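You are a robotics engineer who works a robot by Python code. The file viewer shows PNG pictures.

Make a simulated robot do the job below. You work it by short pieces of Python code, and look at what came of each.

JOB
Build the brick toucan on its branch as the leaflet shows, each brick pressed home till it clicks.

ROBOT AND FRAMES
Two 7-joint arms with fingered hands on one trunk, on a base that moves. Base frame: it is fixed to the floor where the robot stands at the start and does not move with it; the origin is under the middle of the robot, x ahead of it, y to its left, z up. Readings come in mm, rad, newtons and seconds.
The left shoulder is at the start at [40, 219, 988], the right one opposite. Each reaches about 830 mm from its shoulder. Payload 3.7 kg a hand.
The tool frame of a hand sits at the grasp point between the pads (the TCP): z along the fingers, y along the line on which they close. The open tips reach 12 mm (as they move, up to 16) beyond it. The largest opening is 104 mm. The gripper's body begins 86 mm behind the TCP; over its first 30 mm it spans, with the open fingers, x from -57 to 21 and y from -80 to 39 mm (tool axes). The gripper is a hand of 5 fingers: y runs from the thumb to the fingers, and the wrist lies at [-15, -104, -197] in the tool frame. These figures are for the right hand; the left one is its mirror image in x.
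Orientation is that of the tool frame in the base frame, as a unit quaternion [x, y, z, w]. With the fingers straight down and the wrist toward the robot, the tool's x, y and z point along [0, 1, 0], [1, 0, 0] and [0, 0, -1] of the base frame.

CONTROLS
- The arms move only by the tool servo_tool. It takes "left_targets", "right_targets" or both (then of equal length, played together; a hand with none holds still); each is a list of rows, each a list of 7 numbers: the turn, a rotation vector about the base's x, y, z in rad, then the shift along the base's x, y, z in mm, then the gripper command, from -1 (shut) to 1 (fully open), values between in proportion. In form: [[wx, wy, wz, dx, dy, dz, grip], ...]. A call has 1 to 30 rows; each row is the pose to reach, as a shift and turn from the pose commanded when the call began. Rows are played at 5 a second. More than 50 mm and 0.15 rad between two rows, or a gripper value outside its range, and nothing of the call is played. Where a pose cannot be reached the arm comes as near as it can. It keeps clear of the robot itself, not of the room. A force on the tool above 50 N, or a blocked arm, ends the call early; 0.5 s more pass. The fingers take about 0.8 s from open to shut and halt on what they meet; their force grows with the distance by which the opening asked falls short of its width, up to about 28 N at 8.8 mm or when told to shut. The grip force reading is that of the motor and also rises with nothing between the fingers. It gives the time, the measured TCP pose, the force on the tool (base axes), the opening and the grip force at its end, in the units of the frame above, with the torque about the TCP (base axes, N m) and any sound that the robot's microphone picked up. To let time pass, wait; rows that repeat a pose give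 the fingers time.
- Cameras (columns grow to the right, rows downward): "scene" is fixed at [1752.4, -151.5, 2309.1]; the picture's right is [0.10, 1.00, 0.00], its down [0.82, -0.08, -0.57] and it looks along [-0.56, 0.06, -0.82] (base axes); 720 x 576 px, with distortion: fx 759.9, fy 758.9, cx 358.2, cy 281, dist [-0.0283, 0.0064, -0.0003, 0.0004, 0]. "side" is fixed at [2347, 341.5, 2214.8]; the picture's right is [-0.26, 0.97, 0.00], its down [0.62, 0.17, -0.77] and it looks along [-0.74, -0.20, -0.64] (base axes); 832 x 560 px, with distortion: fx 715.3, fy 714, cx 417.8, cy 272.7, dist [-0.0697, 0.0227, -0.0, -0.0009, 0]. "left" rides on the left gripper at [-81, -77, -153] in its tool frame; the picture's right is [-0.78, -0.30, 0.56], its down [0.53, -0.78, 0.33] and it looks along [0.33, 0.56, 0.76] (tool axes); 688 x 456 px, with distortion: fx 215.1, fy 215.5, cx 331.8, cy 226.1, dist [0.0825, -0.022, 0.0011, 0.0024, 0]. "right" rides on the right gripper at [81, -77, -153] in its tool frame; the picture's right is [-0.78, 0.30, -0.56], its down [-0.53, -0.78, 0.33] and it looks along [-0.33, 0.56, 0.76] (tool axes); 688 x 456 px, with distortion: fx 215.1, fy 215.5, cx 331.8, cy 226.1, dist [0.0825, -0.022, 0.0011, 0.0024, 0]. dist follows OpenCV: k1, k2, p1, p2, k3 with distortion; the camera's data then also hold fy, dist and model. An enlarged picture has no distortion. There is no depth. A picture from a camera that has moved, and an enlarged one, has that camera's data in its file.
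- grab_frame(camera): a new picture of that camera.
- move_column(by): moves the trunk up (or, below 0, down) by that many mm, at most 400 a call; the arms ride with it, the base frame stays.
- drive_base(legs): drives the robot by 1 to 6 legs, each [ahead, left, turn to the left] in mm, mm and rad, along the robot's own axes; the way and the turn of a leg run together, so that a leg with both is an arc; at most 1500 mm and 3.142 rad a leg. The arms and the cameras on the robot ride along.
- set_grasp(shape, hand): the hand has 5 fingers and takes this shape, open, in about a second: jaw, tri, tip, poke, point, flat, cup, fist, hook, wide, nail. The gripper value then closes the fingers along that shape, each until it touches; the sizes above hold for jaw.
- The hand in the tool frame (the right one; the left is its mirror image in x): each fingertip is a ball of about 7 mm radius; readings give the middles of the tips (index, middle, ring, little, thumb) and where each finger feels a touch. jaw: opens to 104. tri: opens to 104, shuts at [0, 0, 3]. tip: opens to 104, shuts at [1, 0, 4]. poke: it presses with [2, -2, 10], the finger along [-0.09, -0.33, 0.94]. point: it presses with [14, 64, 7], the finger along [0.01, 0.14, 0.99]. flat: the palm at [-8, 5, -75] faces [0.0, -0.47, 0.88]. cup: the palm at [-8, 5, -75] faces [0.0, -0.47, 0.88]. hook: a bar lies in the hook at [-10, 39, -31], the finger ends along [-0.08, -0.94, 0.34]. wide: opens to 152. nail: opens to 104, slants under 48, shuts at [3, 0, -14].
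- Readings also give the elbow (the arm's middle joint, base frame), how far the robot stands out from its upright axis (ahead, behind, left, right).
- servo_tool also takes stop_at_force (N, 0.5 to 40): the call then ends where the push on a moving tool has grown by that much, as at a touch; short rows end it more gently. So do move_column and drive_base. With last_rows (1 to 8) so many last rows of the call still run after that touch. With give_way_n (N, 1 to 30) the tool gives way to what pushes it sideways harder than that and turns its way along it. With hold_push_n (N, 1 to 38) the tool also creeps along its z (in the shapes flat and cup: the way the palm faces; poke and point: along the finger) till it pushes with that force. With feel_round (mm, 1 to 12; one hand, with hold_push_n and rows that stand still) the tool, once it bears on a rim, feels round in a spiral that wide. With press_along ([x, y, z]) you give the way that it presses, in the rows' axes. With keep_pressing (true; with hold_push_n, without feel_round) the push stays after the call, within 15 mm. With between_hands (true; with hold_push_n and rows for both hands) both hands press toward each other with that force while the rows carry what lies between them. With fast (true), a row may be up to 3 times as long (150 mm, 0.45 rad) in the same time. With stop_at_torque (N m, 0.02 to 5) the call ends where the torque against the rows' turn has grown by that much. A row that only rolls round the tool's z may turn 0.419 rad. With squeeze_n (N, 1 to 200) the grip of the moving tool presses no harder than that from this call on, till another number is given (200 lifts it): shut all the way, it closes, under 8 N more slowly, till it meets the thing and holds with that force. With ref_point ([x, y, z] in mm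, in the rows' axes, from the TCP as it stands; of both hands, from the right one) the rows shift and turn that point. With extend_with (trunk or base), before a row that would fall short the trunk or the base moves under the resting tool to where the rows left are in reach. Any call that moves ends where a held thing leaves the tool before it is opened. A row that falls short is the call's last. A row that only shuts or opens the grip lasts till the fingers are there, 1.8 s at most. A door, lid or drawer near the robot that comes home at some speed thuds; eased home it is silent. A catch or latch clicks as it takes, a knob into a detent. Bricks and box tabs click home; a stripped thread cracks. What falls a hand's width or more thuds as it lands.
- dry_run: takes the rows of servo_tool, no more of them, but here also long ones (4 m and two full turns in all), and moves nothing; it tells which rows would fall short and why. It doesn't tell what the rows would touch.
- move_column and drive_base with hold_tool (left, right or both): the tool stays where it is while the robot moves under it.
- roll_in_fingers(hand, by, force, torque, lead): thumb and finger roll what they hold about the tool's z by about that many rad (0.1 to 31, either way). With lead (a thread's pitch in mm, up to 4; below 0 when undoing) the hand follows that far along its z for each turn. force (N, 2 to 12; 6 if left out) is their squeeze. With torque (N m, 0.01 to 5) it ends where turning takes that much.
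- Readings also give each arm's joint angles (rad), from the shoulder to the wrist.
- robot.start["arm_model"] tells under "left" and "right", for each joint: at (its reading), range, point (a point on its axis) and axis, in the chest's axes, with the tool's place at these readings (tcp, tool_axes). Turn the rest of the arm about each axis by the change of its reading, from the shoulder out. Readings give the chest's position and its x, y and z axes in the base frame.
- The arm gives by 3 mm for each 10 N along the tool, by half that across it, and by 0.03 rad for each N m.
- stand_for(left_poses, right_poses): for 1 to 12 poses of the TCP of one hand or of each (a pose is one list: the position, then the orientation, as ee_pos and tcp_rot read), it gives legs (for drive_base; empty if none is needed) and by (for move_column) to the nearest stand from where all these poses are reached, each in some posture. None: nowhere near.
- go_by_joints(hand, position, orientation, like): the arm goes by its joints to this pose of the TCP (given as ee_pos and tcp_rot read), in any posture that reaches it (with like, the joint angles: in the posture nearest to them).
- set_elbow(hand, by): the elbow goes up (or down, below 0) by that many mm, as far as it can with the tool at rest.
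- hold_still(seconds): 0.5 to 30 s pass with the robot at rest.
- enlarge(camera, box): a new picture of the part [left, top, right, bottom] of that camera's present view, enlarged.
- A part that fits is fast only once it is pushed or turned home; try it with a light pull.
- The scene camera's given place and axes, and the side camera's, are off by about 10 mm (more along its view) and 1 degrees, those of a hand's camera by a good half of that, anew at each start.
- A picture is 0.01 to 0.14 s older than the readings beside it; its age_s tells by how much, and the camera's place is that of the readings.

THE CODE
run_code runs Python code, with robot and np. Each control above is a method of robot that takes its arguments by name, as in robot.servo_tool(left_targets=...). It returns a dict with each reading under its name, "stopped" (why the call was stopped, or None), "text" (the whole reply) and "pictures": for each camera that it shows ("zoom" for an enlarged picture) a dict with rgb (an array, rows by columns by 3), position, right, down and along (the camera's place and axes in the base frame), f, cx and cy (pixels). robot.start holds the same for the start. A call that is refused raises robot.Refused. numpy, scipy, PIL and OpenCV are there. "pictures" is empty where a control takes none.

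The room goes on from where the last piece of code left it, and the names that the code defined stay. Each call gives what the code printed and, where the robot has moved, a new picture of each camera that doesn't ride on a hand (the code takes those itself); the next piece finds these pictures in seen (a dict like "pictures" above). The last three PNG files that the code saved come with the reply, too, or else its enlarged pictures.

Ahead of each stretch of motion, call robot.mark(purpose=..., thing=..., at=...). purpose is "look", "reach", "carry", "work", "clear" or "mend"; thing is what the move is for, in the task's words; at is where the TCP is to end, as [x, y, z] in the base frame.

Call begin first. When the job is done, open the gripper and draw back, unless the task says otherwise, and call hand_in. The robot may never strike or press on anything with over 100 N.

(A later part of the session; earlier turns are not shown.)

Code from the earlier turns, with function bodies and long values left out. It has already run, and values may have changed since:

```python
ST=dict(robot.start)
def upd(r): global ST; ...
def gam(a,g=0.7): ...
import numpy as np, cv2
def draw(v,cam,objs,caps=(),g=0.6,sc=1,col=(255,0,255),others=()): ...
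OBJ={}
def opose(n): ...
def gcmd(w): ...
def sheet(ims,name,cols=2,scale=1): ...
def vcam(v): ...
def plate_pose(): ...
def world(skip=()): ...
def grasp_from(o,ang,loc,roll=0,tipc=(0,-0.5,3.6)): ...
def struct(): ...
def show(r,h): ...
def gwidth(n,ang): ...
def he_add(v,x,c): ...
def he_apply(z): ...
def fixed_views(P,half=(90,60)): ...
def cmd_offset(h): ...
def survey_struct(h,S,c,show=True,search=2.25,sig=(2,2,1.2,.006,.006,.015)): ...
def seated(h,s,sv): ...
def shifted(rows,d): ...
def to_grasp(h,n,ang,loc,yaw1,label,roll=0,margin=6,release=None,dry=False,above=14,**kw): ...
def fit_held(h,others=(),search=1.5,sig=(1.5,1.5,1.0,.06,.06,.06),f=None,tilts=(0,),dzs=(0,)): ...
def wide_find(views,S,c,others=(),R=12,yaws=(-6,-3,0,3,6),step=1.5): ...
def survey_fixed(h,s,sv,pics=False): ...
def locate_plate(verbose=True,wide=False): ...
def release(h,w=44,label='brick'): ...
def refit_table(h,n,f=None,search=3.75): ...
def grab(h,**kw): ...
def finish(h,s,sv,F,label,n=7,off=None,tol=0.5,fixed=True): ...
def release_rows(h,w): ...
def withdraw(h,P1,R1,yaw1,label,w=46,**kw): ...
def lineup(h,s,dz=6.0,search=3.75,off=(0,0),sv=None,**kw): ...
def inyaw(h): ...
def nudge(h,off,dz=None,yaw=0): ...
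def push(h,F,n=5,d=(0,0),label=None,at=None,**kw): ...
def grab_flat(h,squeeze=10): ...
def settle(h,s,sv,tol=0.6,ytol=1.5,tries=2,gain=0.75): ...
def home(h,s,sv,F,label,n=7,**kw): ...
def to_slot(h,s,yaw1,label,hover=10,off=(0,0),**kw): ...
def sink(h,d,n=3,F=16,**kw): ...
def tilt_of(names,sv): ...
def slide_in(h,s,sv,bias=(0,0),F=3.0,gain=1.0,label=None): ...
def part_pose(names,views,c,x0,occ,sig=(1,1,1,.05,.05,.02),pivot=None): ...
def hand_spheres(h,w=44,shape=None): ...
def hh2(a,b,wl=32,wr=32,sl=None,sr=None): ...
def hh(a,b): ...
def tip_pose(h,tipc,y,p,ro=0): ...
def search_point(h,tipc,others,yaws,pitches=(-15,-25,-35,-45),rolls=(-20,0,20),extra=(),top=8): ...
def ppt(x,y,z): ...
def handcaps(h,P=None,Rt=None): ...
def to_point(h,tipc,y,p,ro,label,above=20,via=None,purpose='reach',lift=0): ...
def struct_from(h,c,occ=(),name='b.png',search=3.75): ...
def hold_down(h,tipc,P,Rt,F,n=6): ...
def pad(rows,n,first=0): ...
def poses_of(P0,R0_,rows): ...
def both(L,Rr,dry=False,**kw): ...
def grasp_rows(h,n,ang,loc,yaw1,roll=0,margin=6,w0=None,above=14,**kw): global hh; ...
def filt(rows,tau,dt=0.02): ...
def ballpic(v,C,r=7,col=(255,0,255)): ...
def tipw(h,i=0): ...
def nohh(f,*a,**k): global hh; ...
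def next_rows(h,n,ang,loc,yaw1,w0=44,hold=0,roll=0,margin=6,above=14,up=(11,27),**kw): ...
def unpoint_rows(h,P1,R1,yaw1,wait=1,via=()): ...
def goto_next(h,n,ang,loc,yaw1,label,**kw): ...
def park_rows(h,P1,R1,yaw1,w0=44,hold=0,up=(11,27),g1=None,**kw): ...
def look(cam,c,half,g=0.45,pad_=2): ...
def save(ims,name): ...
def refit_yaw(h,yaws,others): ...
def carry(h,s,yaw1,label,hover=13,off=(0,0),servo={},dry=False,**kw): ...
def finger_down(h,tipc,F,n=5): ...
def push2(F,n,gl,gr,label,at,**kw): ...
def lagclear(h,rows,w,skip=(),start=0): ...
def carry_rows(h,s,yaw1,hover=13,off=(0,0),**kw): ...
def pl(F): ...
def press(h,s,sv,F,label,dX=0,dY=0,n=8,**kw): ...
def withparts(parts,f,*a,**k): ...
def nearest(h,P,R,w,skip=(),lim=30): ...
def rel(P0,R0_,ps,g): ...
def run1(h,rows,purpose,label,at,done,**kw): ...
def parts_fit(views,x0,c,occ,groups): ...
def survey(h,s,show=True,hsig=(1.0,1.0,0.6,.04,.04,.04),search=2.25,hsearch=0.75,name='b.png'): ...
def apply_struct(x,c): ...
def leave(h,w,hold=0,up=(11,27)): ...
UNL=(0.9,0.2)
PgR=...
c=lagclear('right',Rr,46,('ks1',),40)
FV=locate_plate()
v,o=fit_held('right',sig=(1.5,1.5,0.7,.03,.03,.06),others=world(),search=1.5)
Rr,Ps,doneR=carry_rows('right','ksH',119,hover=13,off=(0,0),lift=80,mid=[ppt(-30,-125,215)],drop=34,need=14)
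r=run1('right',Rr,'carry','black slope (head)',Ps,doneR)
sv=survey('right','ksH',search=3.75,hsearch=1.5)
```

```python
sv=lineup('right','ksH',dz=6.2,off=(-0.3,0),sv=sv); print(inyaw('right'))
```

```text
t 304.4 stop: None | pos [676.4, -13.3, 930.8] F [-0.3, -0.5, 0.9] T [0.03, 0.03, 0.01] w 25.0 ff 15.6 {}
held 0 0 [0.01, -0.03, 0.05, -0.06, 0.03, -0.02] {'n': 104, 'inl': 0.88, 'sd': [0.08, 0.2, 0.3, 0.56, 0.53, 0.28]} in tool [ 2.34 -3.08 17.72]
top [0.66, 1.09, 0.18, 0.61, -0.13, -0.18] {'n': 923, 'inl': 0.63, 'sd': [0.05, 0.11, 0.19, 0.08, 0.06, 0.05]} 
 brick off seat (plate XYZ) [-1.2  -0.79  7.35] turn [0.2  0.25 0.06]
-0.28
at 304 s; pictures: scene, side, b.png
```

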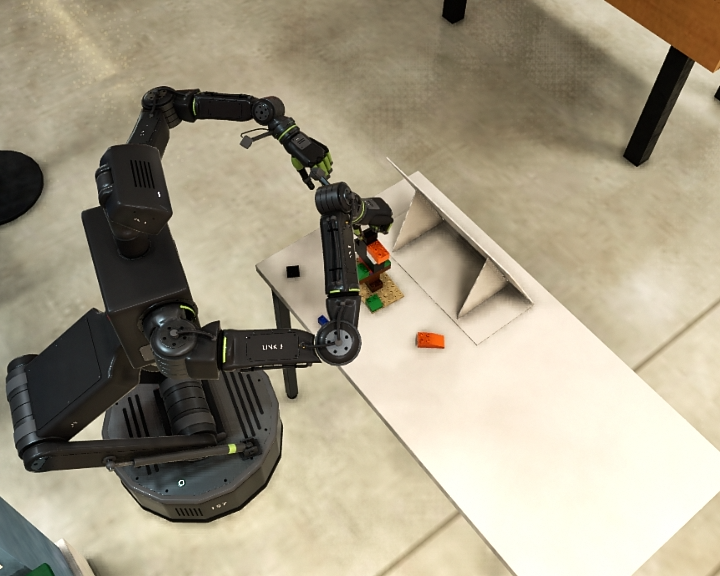

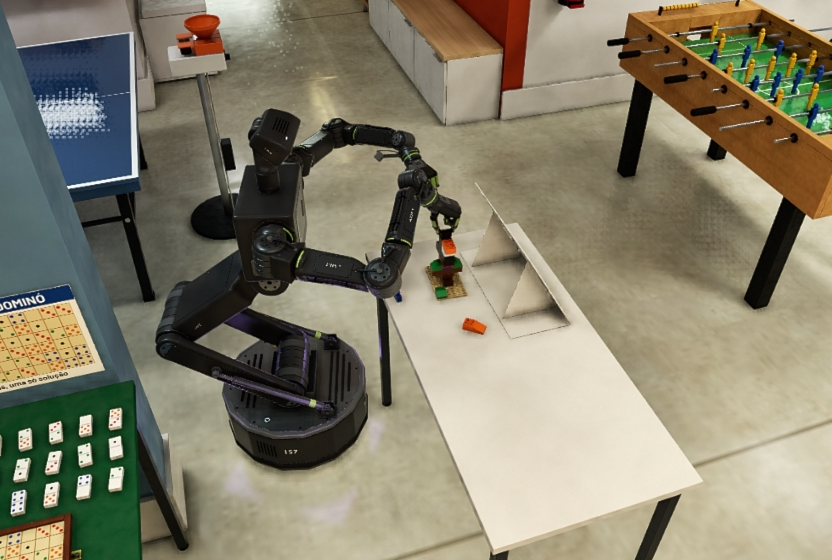

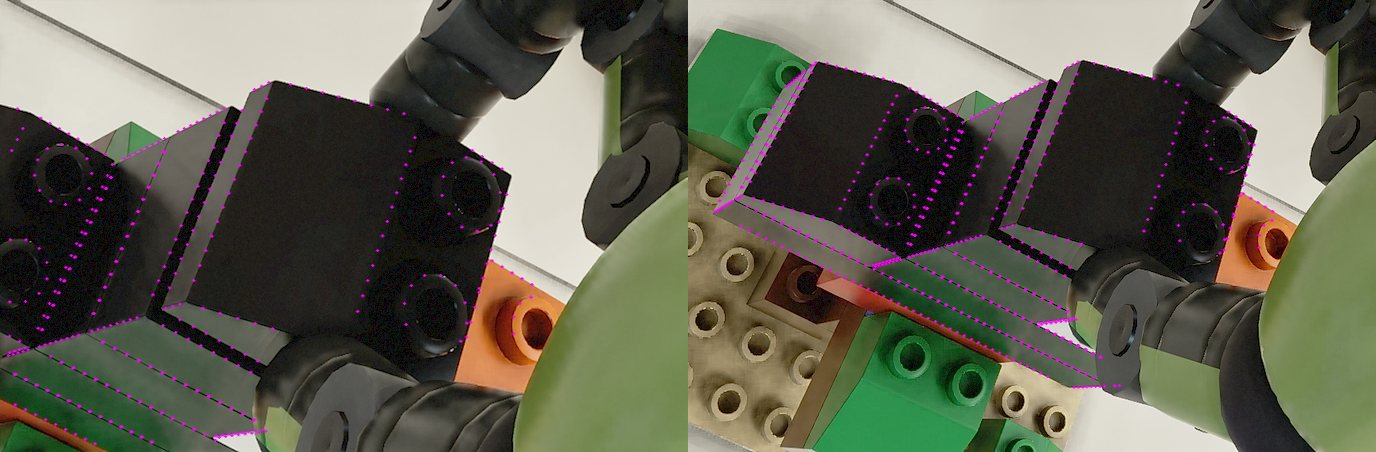

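```python
apply_struct(sv['x'],sv['c'])
sv=slide_in('right','ksH',sv,F=3,gain=0.9,label='black slope (head)'); print(pl(ST['right_force']))
```

```text
t 305.3 stop: None | pos [679.8, -11.8, 928.4] F [0.1, 0.1, 1.3] T [-0.04, -0.01, -0.02] w 25.0 ff 15.3 {}
[] None [0.1, 17.7, 4.3] [-0.4, -22.7, 3.1]
held 0 0 [0.02, -0.01, 0.13, 0.11, -0.31, 0.18] {'n': 93, 'inl': 0.86, 'sd': [0.09, 0.24, 0.35, 0.61, 0.59, 0.3]} in tool [ 2.24 -3.12 17.6 ]
top [-1.17, 0.25, -0.0, 0.55, -0.14, 0.04] {'n': 913, 'inl': 0.61, 'sd': [0.05, 0.11, 0.21, 0.08, 0.06, 0.05]} 
 brick off seat (plate XYZ) [-0.04 -0.09  3.8 ] turn [ 0.15 -0.03  0.28]
[0.1 0.  1.3]
at 305 s; pictures: scene, side, b.png
```

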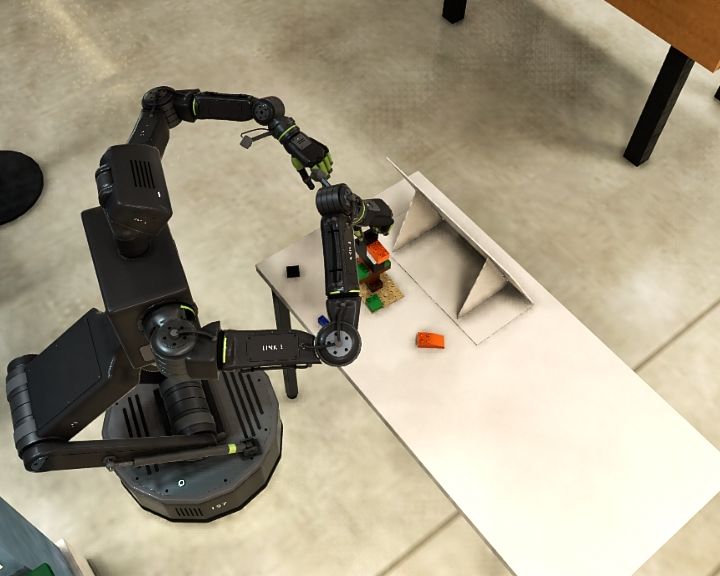

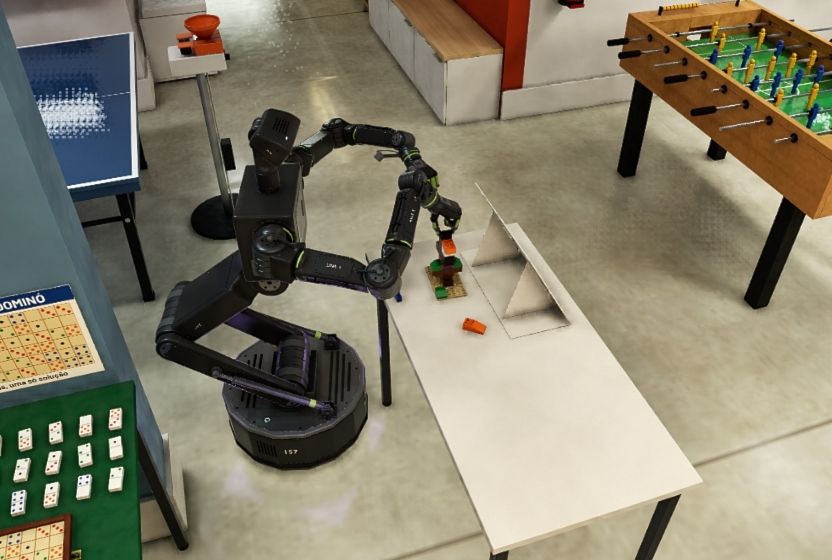

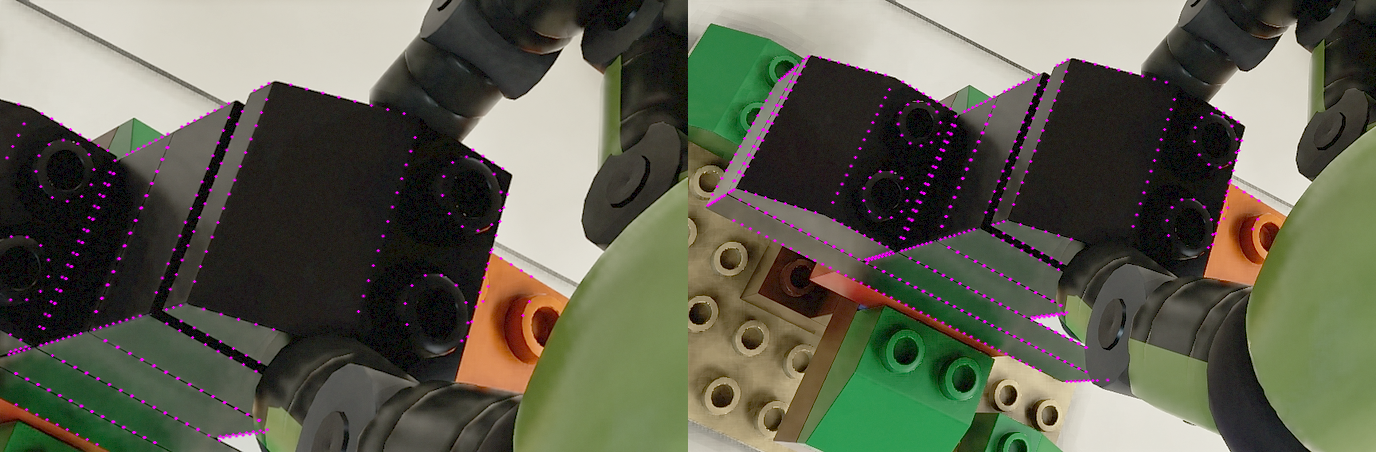

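```python
def press(h,s,sv,F,label,dX=0,dY=0,n=8,ramp=(0.1,0.45,0.8),**kw):
    assert np.hypot(*sv['off'][:2])<1.0 and abs(sv['ang'][2])<2.5 and sv['off'][2]<4.0,'not entered'
    d=plate_pose()[1]@np.array([dX,dY,0.]); robot.mark(purpose='work',thing=label+': press home',at=[float(x) for x in sv['Ps']])
    rows=[[0,0,0,float(d[0]*a),float(d[1]*a),0,-1] for a in (list(ramp)+[1]*n)[:n]]
    r=upd(robot.servo_tool(**{h+'_targets':rows},hold_push_n=F,press_along=[0,0,-1],**kw)); show(r,h); print('force on tool, plate axes',pl(r[h+'_force']),pl(r.get(h+'_mean force',[0,0,0])))
    sv=survey(h,s,search=1.5,hsig=(1.5,1.5,2.5,.06,.06,.06),hsearch=2.25); sv['heard']=r.get('heard'); print('HEARD',sv['heard']); return sv
apply_struct(sv['x'],sv['c'])
sv=press('right','ksH',sv,15,'black slope (head)',dX=2.2,dY=-0.2,squeeze_n=18,n=9)
```

```text
t 307.2 stop: None | pos [679.0, -12.5, 922.1] F [-0.4, -1.0, 14.4] T [-0.09, -0.02, -0.01] w 24.4 ff 18.2 {'heard': 'click'}
['heard: click'] [-1.24, -1.48, 13.91] [0.1, 17.7, 4.3] [-0.1, -22.8, 3.1]
force on tool, plate axes [-0.8 -0.7 14.4] [-1.8 -0.7 13.9]
held 0 0 [-0.25, -0.03, 1.51, -0.82, -0.24, -0.1] {'n': 100, 'inl': 0.64, 'sd': [0.09, 0.28, 0.4, 0.65, 0.64, 0.31]} in tool [ 2.55 -3.2  16.03]
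top [0.04, -0.08, -1.18, 0.58, -0.11, -0.06] {'n': 823, 'inl': 0.55, 'sd': [0.06, 0.13, 0.24, 0.1, 0.07, 0.06]} 
 brick off seat (plate XYZ) [-0.11 -0.11  0.44] turn [-0.31  0.55  0.42]
HEARD click
at 307 s; pictures: scene, side, b.png
```

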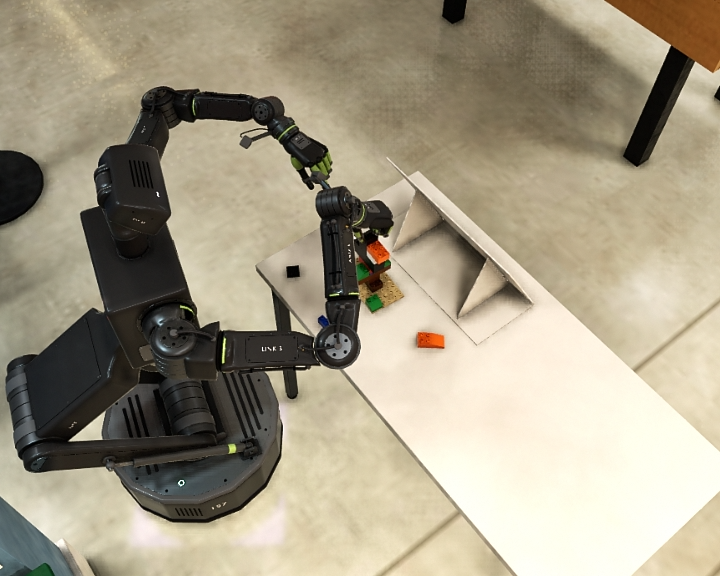

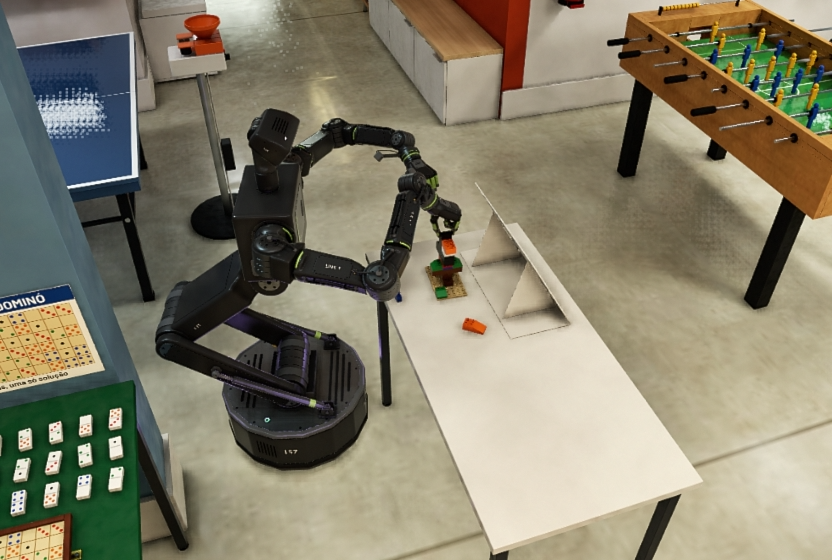

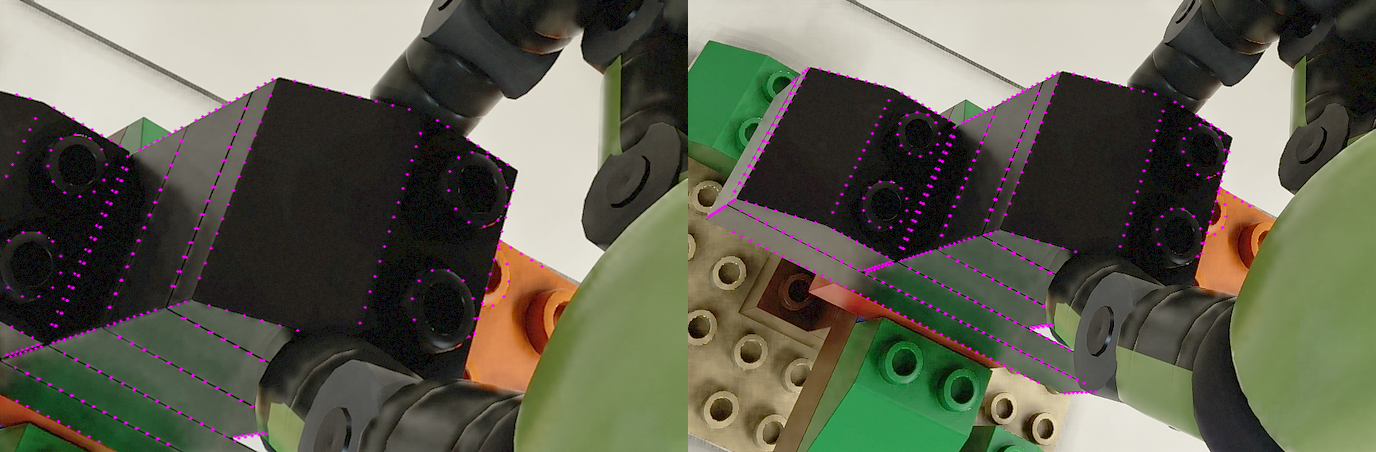

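```python
save([look('right',ppt(-28,-8,158),(10,12,16),g=0.45),look('left',ppt(-25,0,150),(20,20,35),g=0.45)],'c.png')
```

```text
at 307 s; pictures: c.png
```

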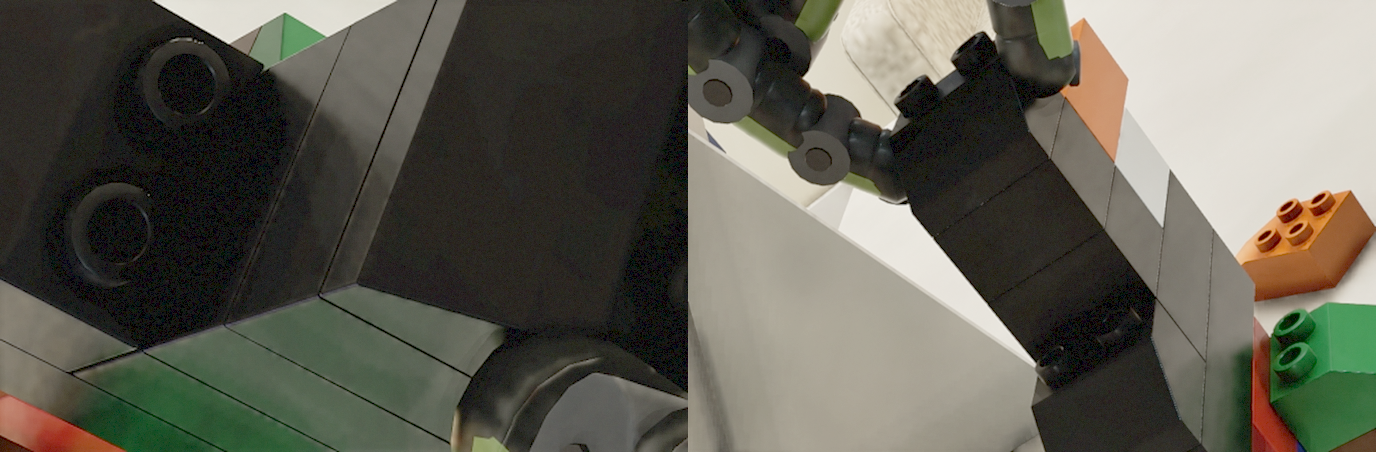

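```python
seated('right','ksH',sv); FV=locate_plate(); print(OBJ['b12'],gwidth('b12',90),'cmd offset, plate axes',pl(cmd_offset('right').mean(0)))
UNL=(-1.8,0.2)
Rr,PgR,doneR=next_rows('right','b12',90,(0,0,14),216,w0=47,up=(12,30),lift=18,need=12,side0=(15,-28),mid=[ppt(30,-160,205)],side1=(2,-4),drop=50,d1=30)
c=lagclear('right',Rr,46,('b12',),40); nearest('right',*grasp_from(opose('b12'),90,(0,0,14),0),44,('b12',))
assert min(c[5:])>11
r=run1('right',Rr,'reach','blue 1x2 brick',PgR,doneR); print(r.get('heard'))
FV=locate_plate()
sheet([draw(v,vcam(v),struct(),v['caps'])[:563] for v in FV],'a.png')
```

```text
plate [1.12, 0.52, -0.12, 0.01, -0.2, -0.53] {'n': 4253, 'inl': 0.72, 'sd': [0.08, 0.04, 0.09, 0.02, 0.03, 0.04]} -> [692.81  -7.01] 28.03
{'kind': ('b', 1, 2), 'x': array([ 807.42, -129.78,    2.2 ])} 31.40450698255246 cmd offset, plate axes [ 1.5 -0.4 -7.2]
b12 yaw 216.1 finger room 61.7
plan rows 15 extra 0 clear [22, 24, 29, 44, 61, 79, 95, 100, 99, 95, 93, 93, 79, 68, 63] leaf 89 other hand 999
right lagged [3, 3, 6, 11, 14, 18, 20, 21, 26, 34, 43, 54, 64, 75, 85, 93, 96, 97, 96, 94, 92, 91, 91, 91, 86, 77, 71, 67, 64, 63, 63, 62] leaf 85
[]
other hand 156
t 311.8 stop: None | pos [808.1, -129.5, 771.6] F [-0.2, -0.5, -0.1] T [-0.01, 0.0, 0.0] w 43.5 ff 0.1 {}
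None
plate [-0.03, -0.08, -0.3, 0.07, -0.22, -0.02] {'n': 4398, 'inl': 0.63, 'sd': [0.09, 0.04, 0.09, 0.02, 0.03, 0.04]} -> [692.77  -7.09] 28.01
at 312 s; pictures: scene, side, a.png
```

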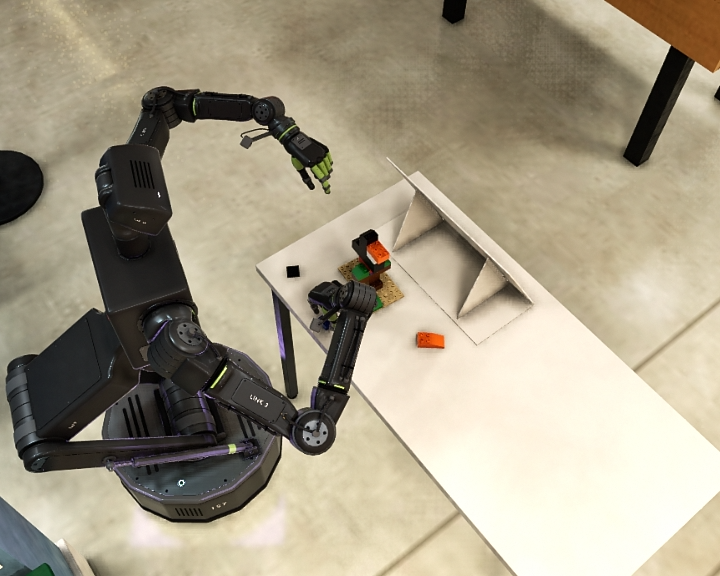

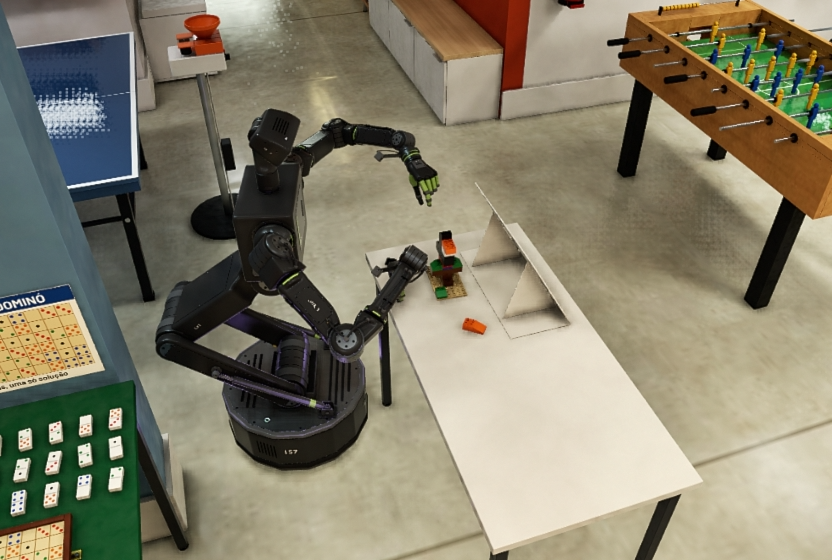

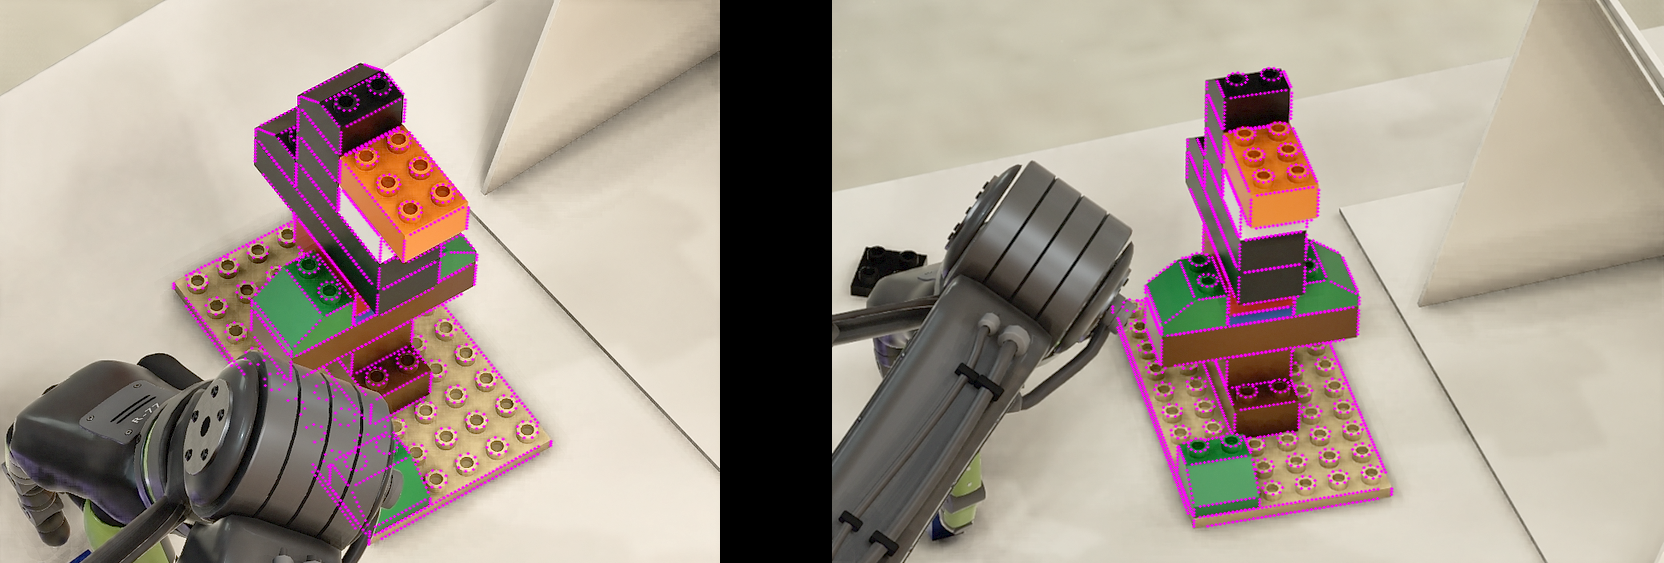

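```python
v,o=grab('right',squeeze=12); print(inyaw('right'))
v,o=fit_held('right',sig=(1.5,1.5,0.7,.03,.03,.06),others=world(),search=1.5); print(inyaw('right'))
sheet([draw(v,vcam(v),[o],v['caps'],g=0.55)],'a.png',cols=1)
Rr,Ps,doneR=carry_rows('right','b12',119,hover=14,off=(5,0),lift=80,mid=[ppt(35,-130,220)],side1=(10,3),drop=30,need=12)
```

```text
b12 on table [1.51, 0.78, 0.06, -0.01, 0.01, 0.16] {'n': 131, 'inl': 0.8, 'sd': [0.21, 0.07, 0.31, 0.11, 0.11, 0.25]}
to go (tool axes) [-0.82  1.19 14.43]
t 314.0 stop: None | pos [806.7, -130.7, 757.5] F [0.4, -0.6, 0.2] T [-0.02, -0.01, 0.01] w 26.8 ff 12.1 {}
grasp error (tool axes) [1.   1.21 0.22] [0.5, 18.7, 4.3] [0.2, -23.8, 2.7] [[0.6, 13.5, 3.6], None, None, None, [0.7, -16.6, 3.0]]
held 0 0 [0.12, 0.89, 0.13, -0.43, 0.43, 0.84] {'n': 106, 'inl': 0.59, 'sd': [0.32, 0.08, 0.41, 0.39, 0.55, 0.39]} in tool [-1.64 -2.13 17.27]
-0.82
held 0 0 [0.07, 0.04, 0.09, -0.29, -0.13, -0.03] {'n': 107, 'inl': 0.6, 'sd': [0.38, 0.09, 0.49, 0.43, 0.56, 0.42]} in tool [-1.56 -2.2  17.19]
-0.79
seat tool [697.22  -1.94 923.28] [117.23   0.81  -0.45] finger room at seat 0.5
plan rows 16 extra 0 clear [66, 76, 86, 82, 83, 88, 89, 90, 79, 66, 51, 37, 27, 21, 10, 5] leaf 91 other hand 999
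lagged [62, 62, 63, 65, 70, 76, 83, 84, 81, 81, 82, 85, 87, 87, 88, 87, 81, 74, 65, 56, 47, 39, 32, 27, 21, 16, 11, 8, 7, 6, 5, 5] leaf 88
at 314 s; pictures: scene, side, a.png
```

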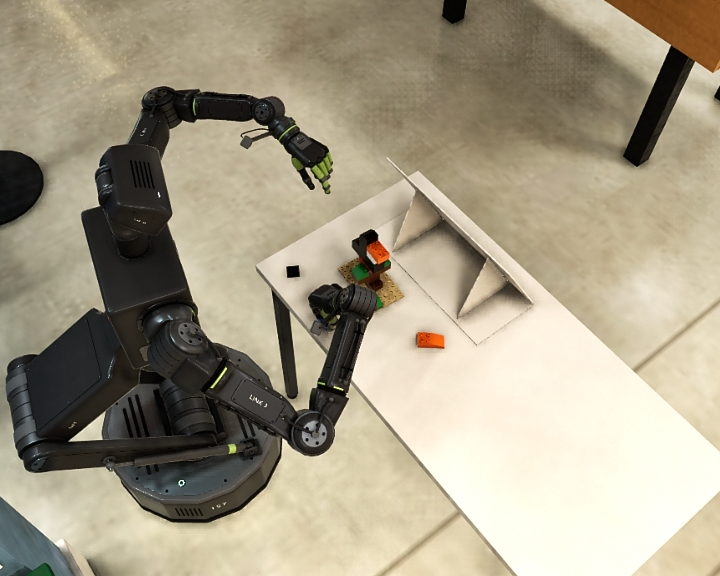

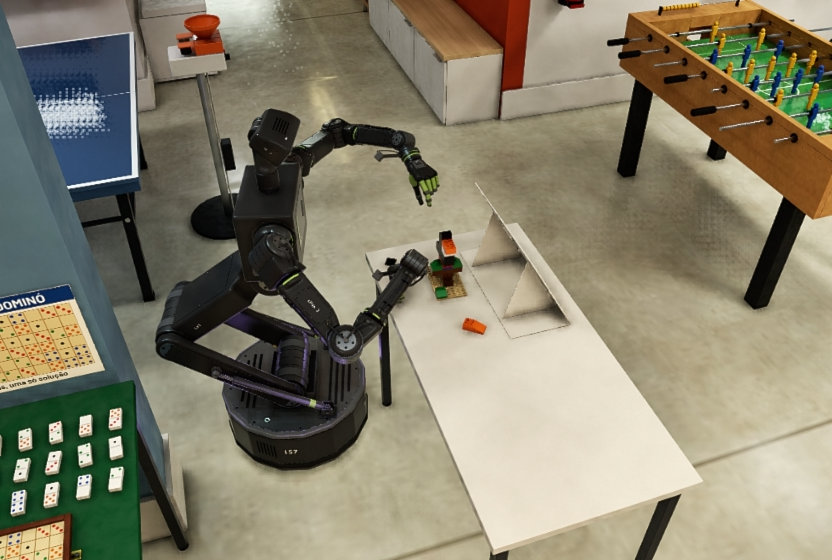

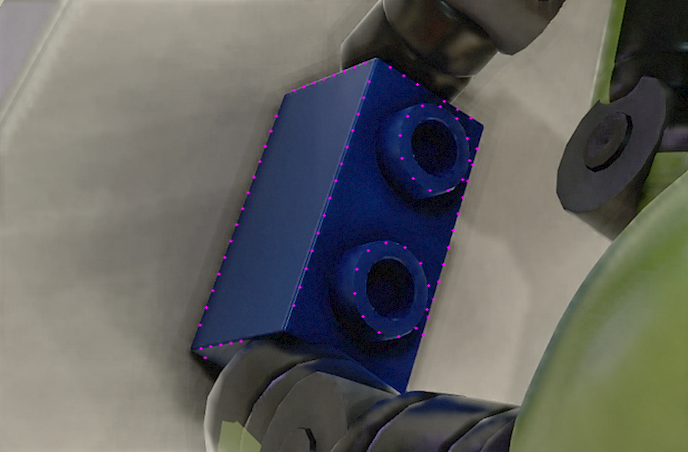

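```python
r=run1('right',Rr,'carry','blue 1x2 brick',Ps,doneR)
sv=survey('right','b12',search=3.75,hsearch=1.5); print(inyaw('right'))
```

```text
other hand 179
t 317.6 stop: None | pos [702.3, 1.1, 937.1] F [-0.1, 1.1, 0.5] T [-0.02, -0.05, -0.03] w 27.2 ff 11.5 {}
held 0 0 [-1.05, -0.42, 0.1, -0.28, 0.16, -1.39] {'n': 102, 'inl': 0.78, 'sd': [0.13, 0.33, 0.44, 0.49, 0.35, 0.38]} in tool [-0.31 -2.18 17.07]
top [0.63, -0.99, 0.51, 0.41, -0.13, 0.68] {'n': 1205, 'inl': 0.7, 'sd': [0.03, 0.06, 0.13, 0.05, 0.05, 0.04]} 
 brick off seat (plate XYZ) [ 5.15  0.45 14.04] turn [-0.48  0.2  -2.04]
0.59
at 318 s; pictures: scene, side, b.png
```

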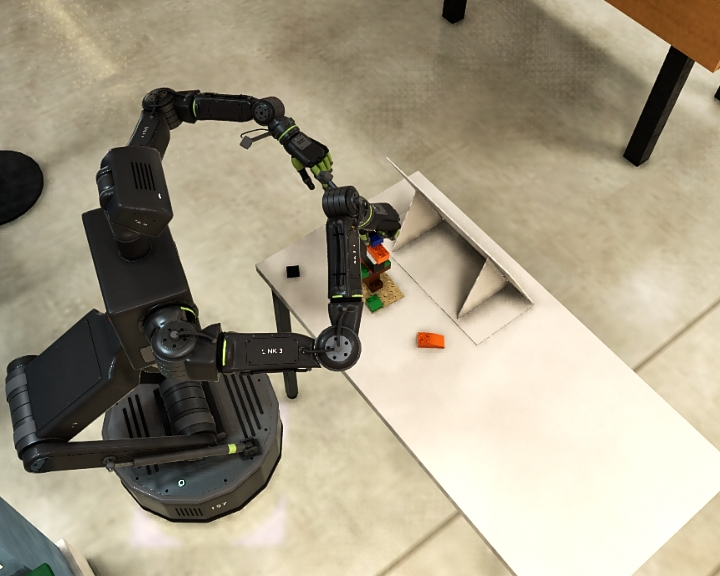

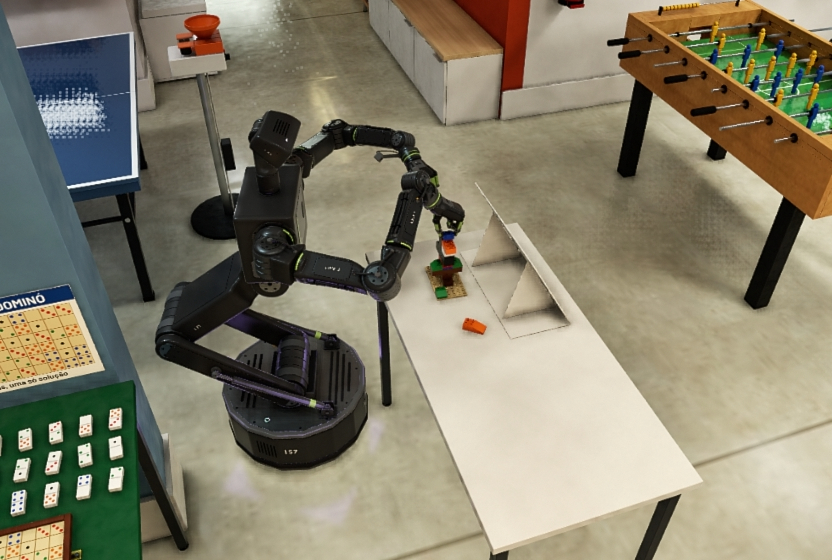

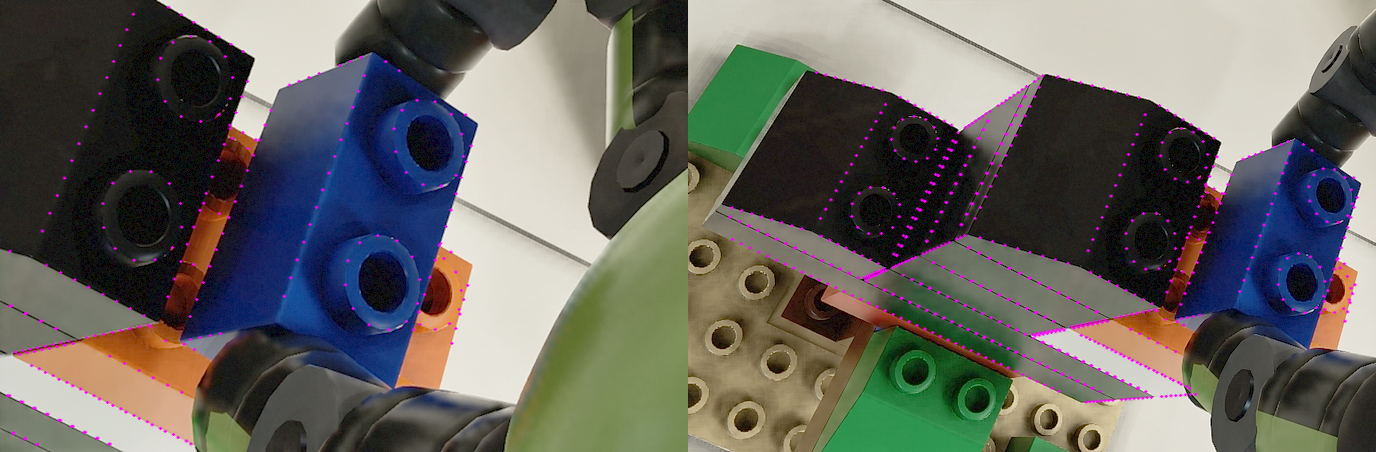

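```python
sv=lineup('right','b12',dz=6.2,off=(0.9,0),sv=sv); print(inyaw('right'))
```

```text
t 318.5 stop: None | pos [697.8, -1.5, 931.1] F [-0.9, 0.8, 0.6] T [-0.03, -0.01, -0.01] w 27.2 ff 12.1 {}
held 0 0 [-0.04, -0.05, 0.07, -0.12, 0.07, -0.28] {'n': 78, 'inl': 0.81, 'sd': [0.15, 0.4, 0.48, 0.62, 0.58, 0.46]} in tool [-0.21 -2.22 17.  ]
top [-1.3, 0.32, 0.58, 0.37, -0.1, -0.03] {'n': 1116, 'inl': 0.67, 'sd': [0.03, 0.07, 0.13, 0.05, 0.06, 0.04]} 
 brick off seat (plate XYZ) [0.   1.05 6.75] turn [ 0.17  0.41 -0.31]
0.88
at 318 s; pictures: scene, side, b.png
```

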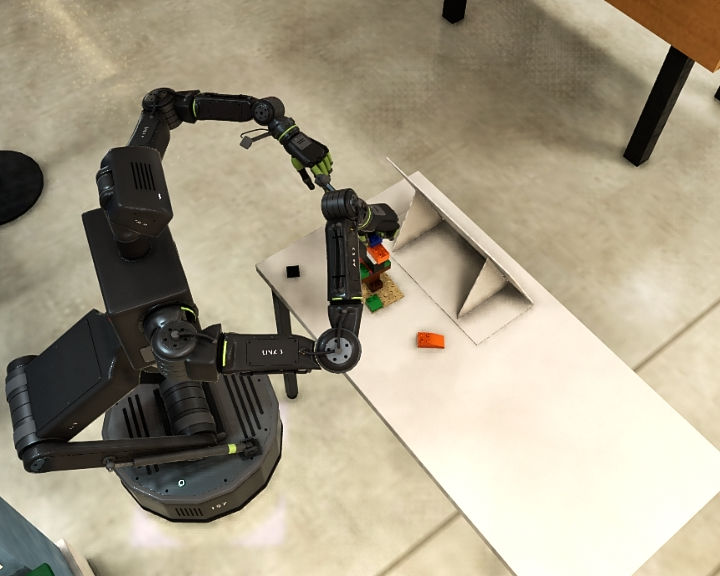

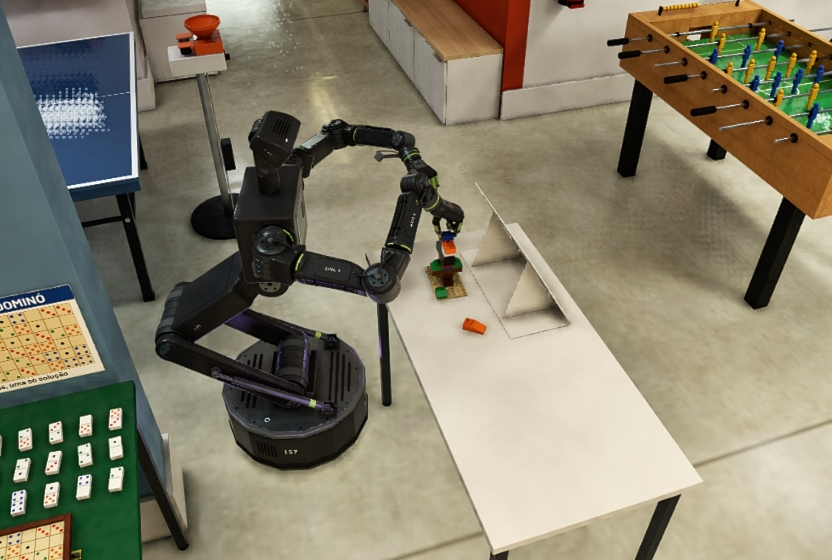

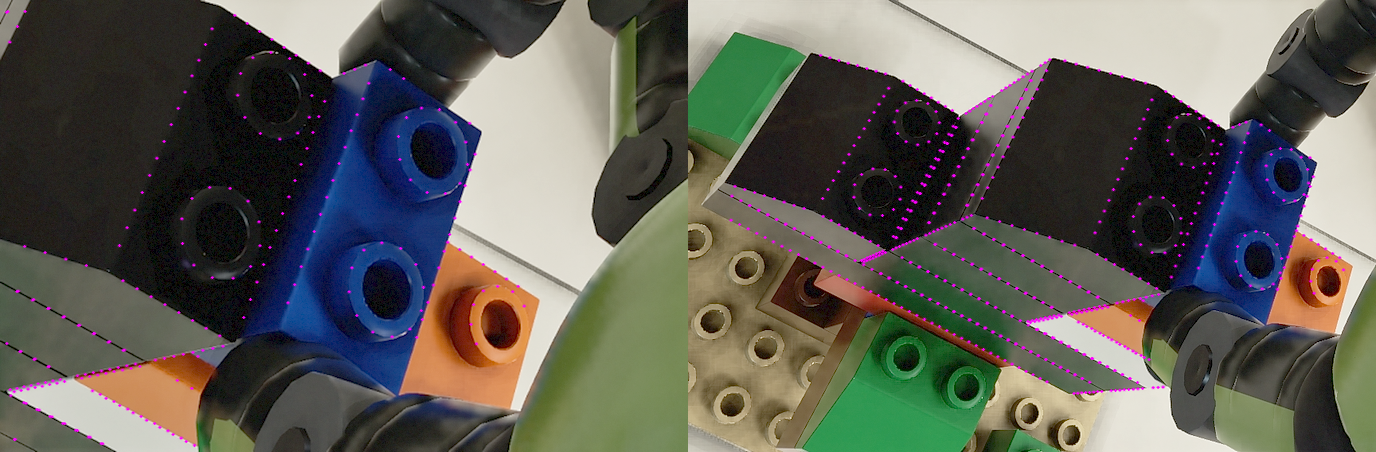

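```python
apply_struct(sv['x'],sv['c'])
sv=slide_in('right','b12',sv,F=2.5,bias=(0.2,0),gain=0.9,label='blue 1x2 brick'); print(pl(ST['right_force']))
```

```text
t 319.3 stop: None | pos [698.2, -2.0, 926.6] F [0.0, 0.0, 0.3] T [0.0, 0.02, 0.0] w 26.5 ff 11.7 {}
[] None [1.2, 17.7, 3.7] [0.6, -23.2, 2.9]
held 0 0 [0.41, -0.04, 0.47, -0.62, 0.53, 1.91] {'n': 85, 'inl': 0.87, 'sd': [0.21, 0.56, 0.7, 0.67, 0.48, 0.5]} in tool [-0.45 -2.51 16.52]
top [1.87, 0.09, 0.54, 0.44, -0.16, 0.06] {'n': 1102, 'inl': 0.72, 'sd': [0.03, 0.07, 0.13, 0.05, 0.06, 0.04]} 
 brick off seat (plate XYZ) [ 0.53 -0.06  4.2 ] turn [-0.11  1.21  1.58]
[0.  0.  0.3]
at 319 s; pictures: scene, side, b.png
```

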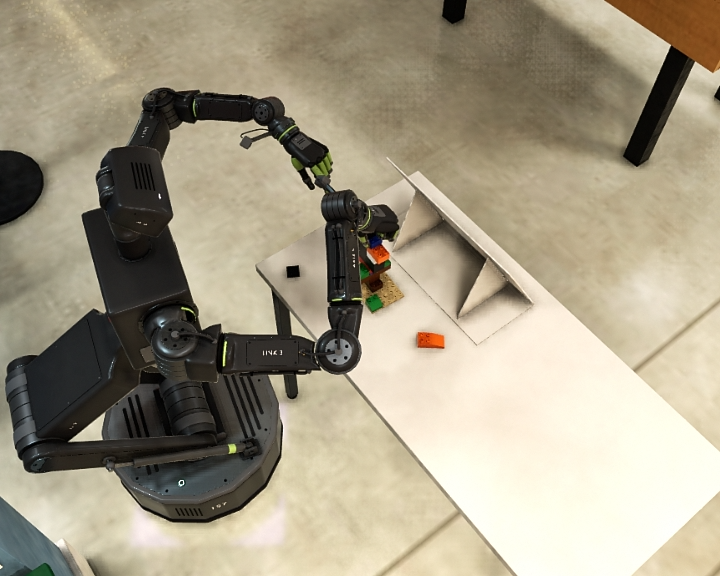

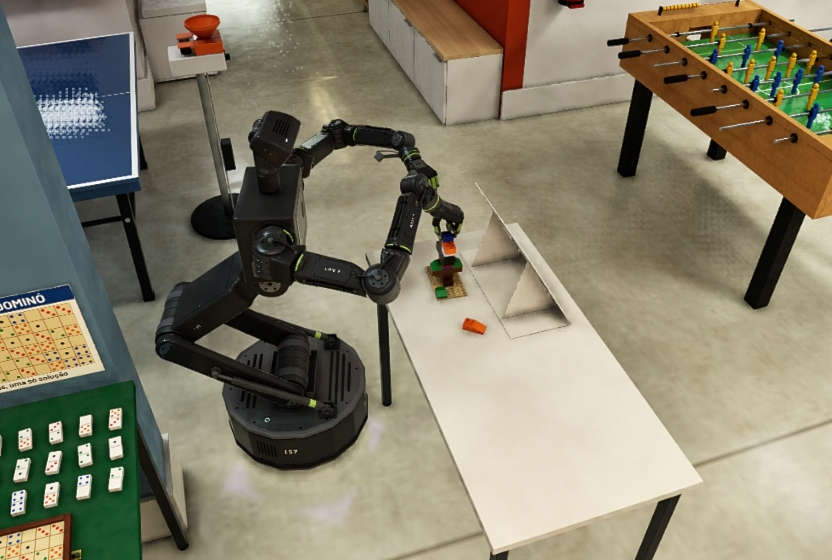

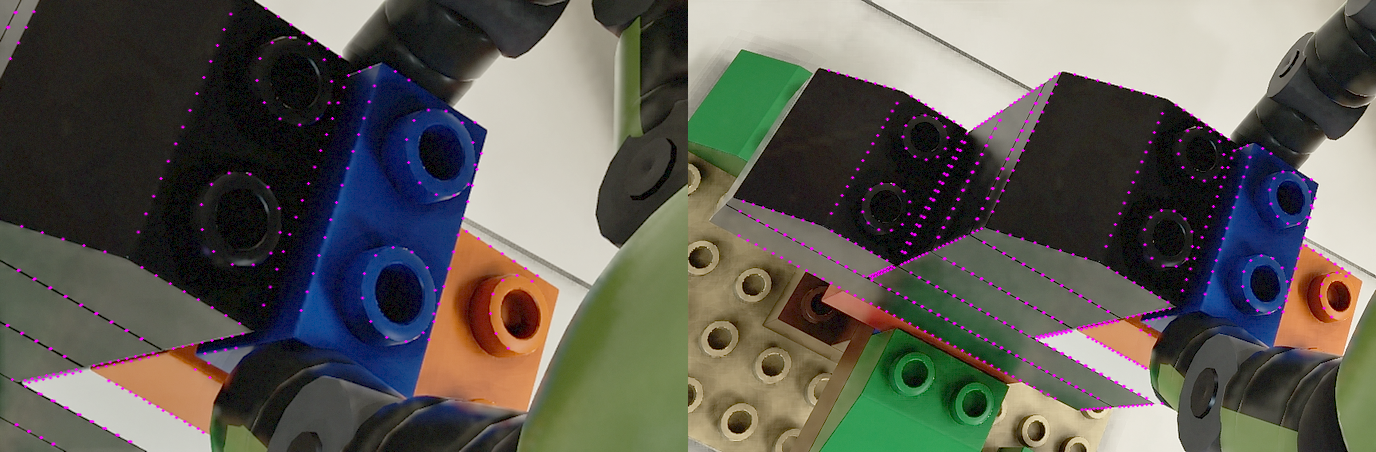

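```python
apply_struct(sv['x'],sv['c'])
sv=slide_in('right','b12',sv,F=3,bias=(-0.1,0),gain=1.0); print(pl(ST['right_force']))
```

```text
t 320.2 stop: None | pos [698.2, -2.4, 926.4] F [-0.2, 0.9, 3.1] T [0.0, -0.01, -0.03] w 26.5 ff 11.8 {}
[] None [1.2, 17.7, 3.7] [1.0, -22.4, 2.8]
held 0 0 [0.05, 0.09, 0.23, 0.21, -0.08, 0.54] {'n': 81, 'inl': 0.85, 'sd': [0.23, 0.55, 0.7, 0.67, 0.5, 0.51]} in tool [-0.61 -2.41 16.3 ]
top [-0.89, -0.46, 0.63, 0.41, -0.13, -0.13] {'n': 1156, 'inl': 0.71, 'sd': [0.03, 0.06, 0.12, 0.05, 0.05, 0.04]} 
 brick off seat (plate XYZ) [ 0.51 -0.25  4.29] turn [-0.11  1.    0.42]
[0.3 0.9 3.1]
at 320 s; pictures: scene, side, b.png
```

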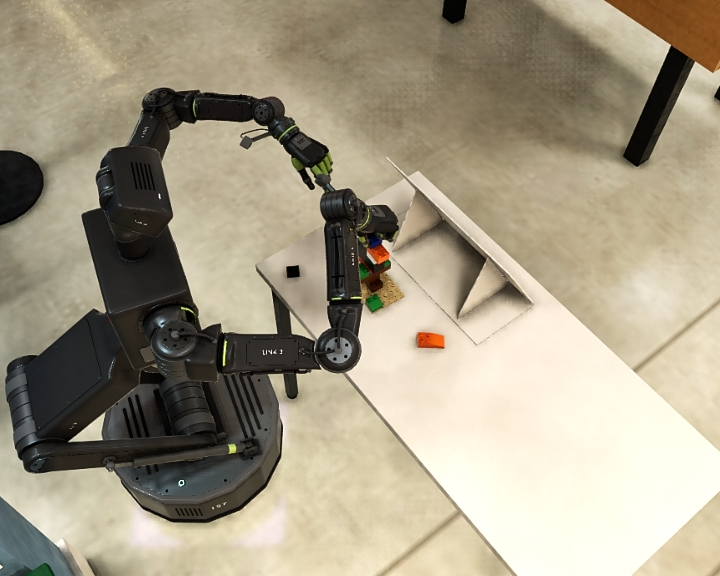

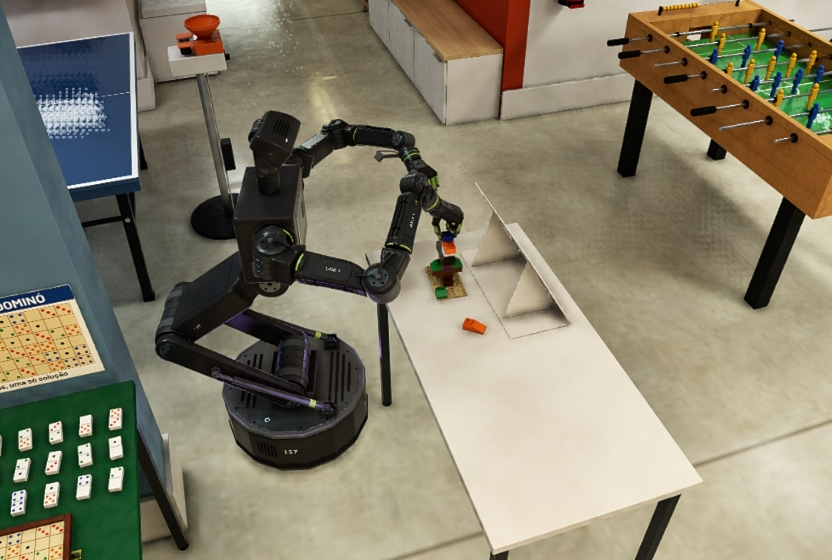

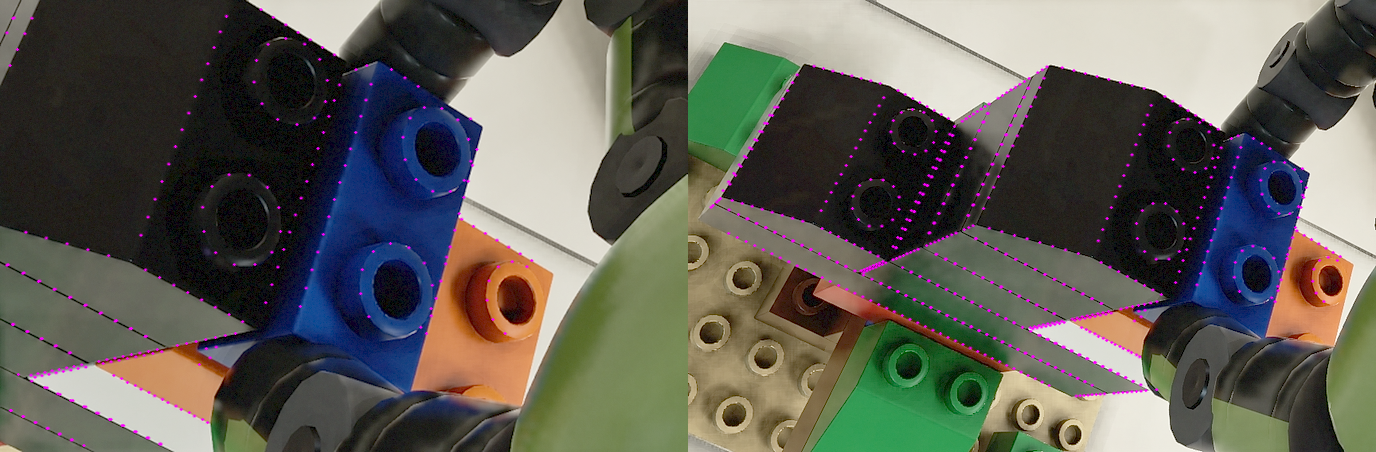

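```python
FV=fixed_views(ppt(8,0,172))
save([look('left',ppt(8,-10,175),(16,12,14),g=0.5),look('right',ppt(6,-14,174),(9,5,11),g=0.5)],'c.png')
save([gam(np.asarray(v['p']['rgb']),0.55) for v in FV],'a.png')
```

```text
at 320 s; pictures: c.png, a.png
```

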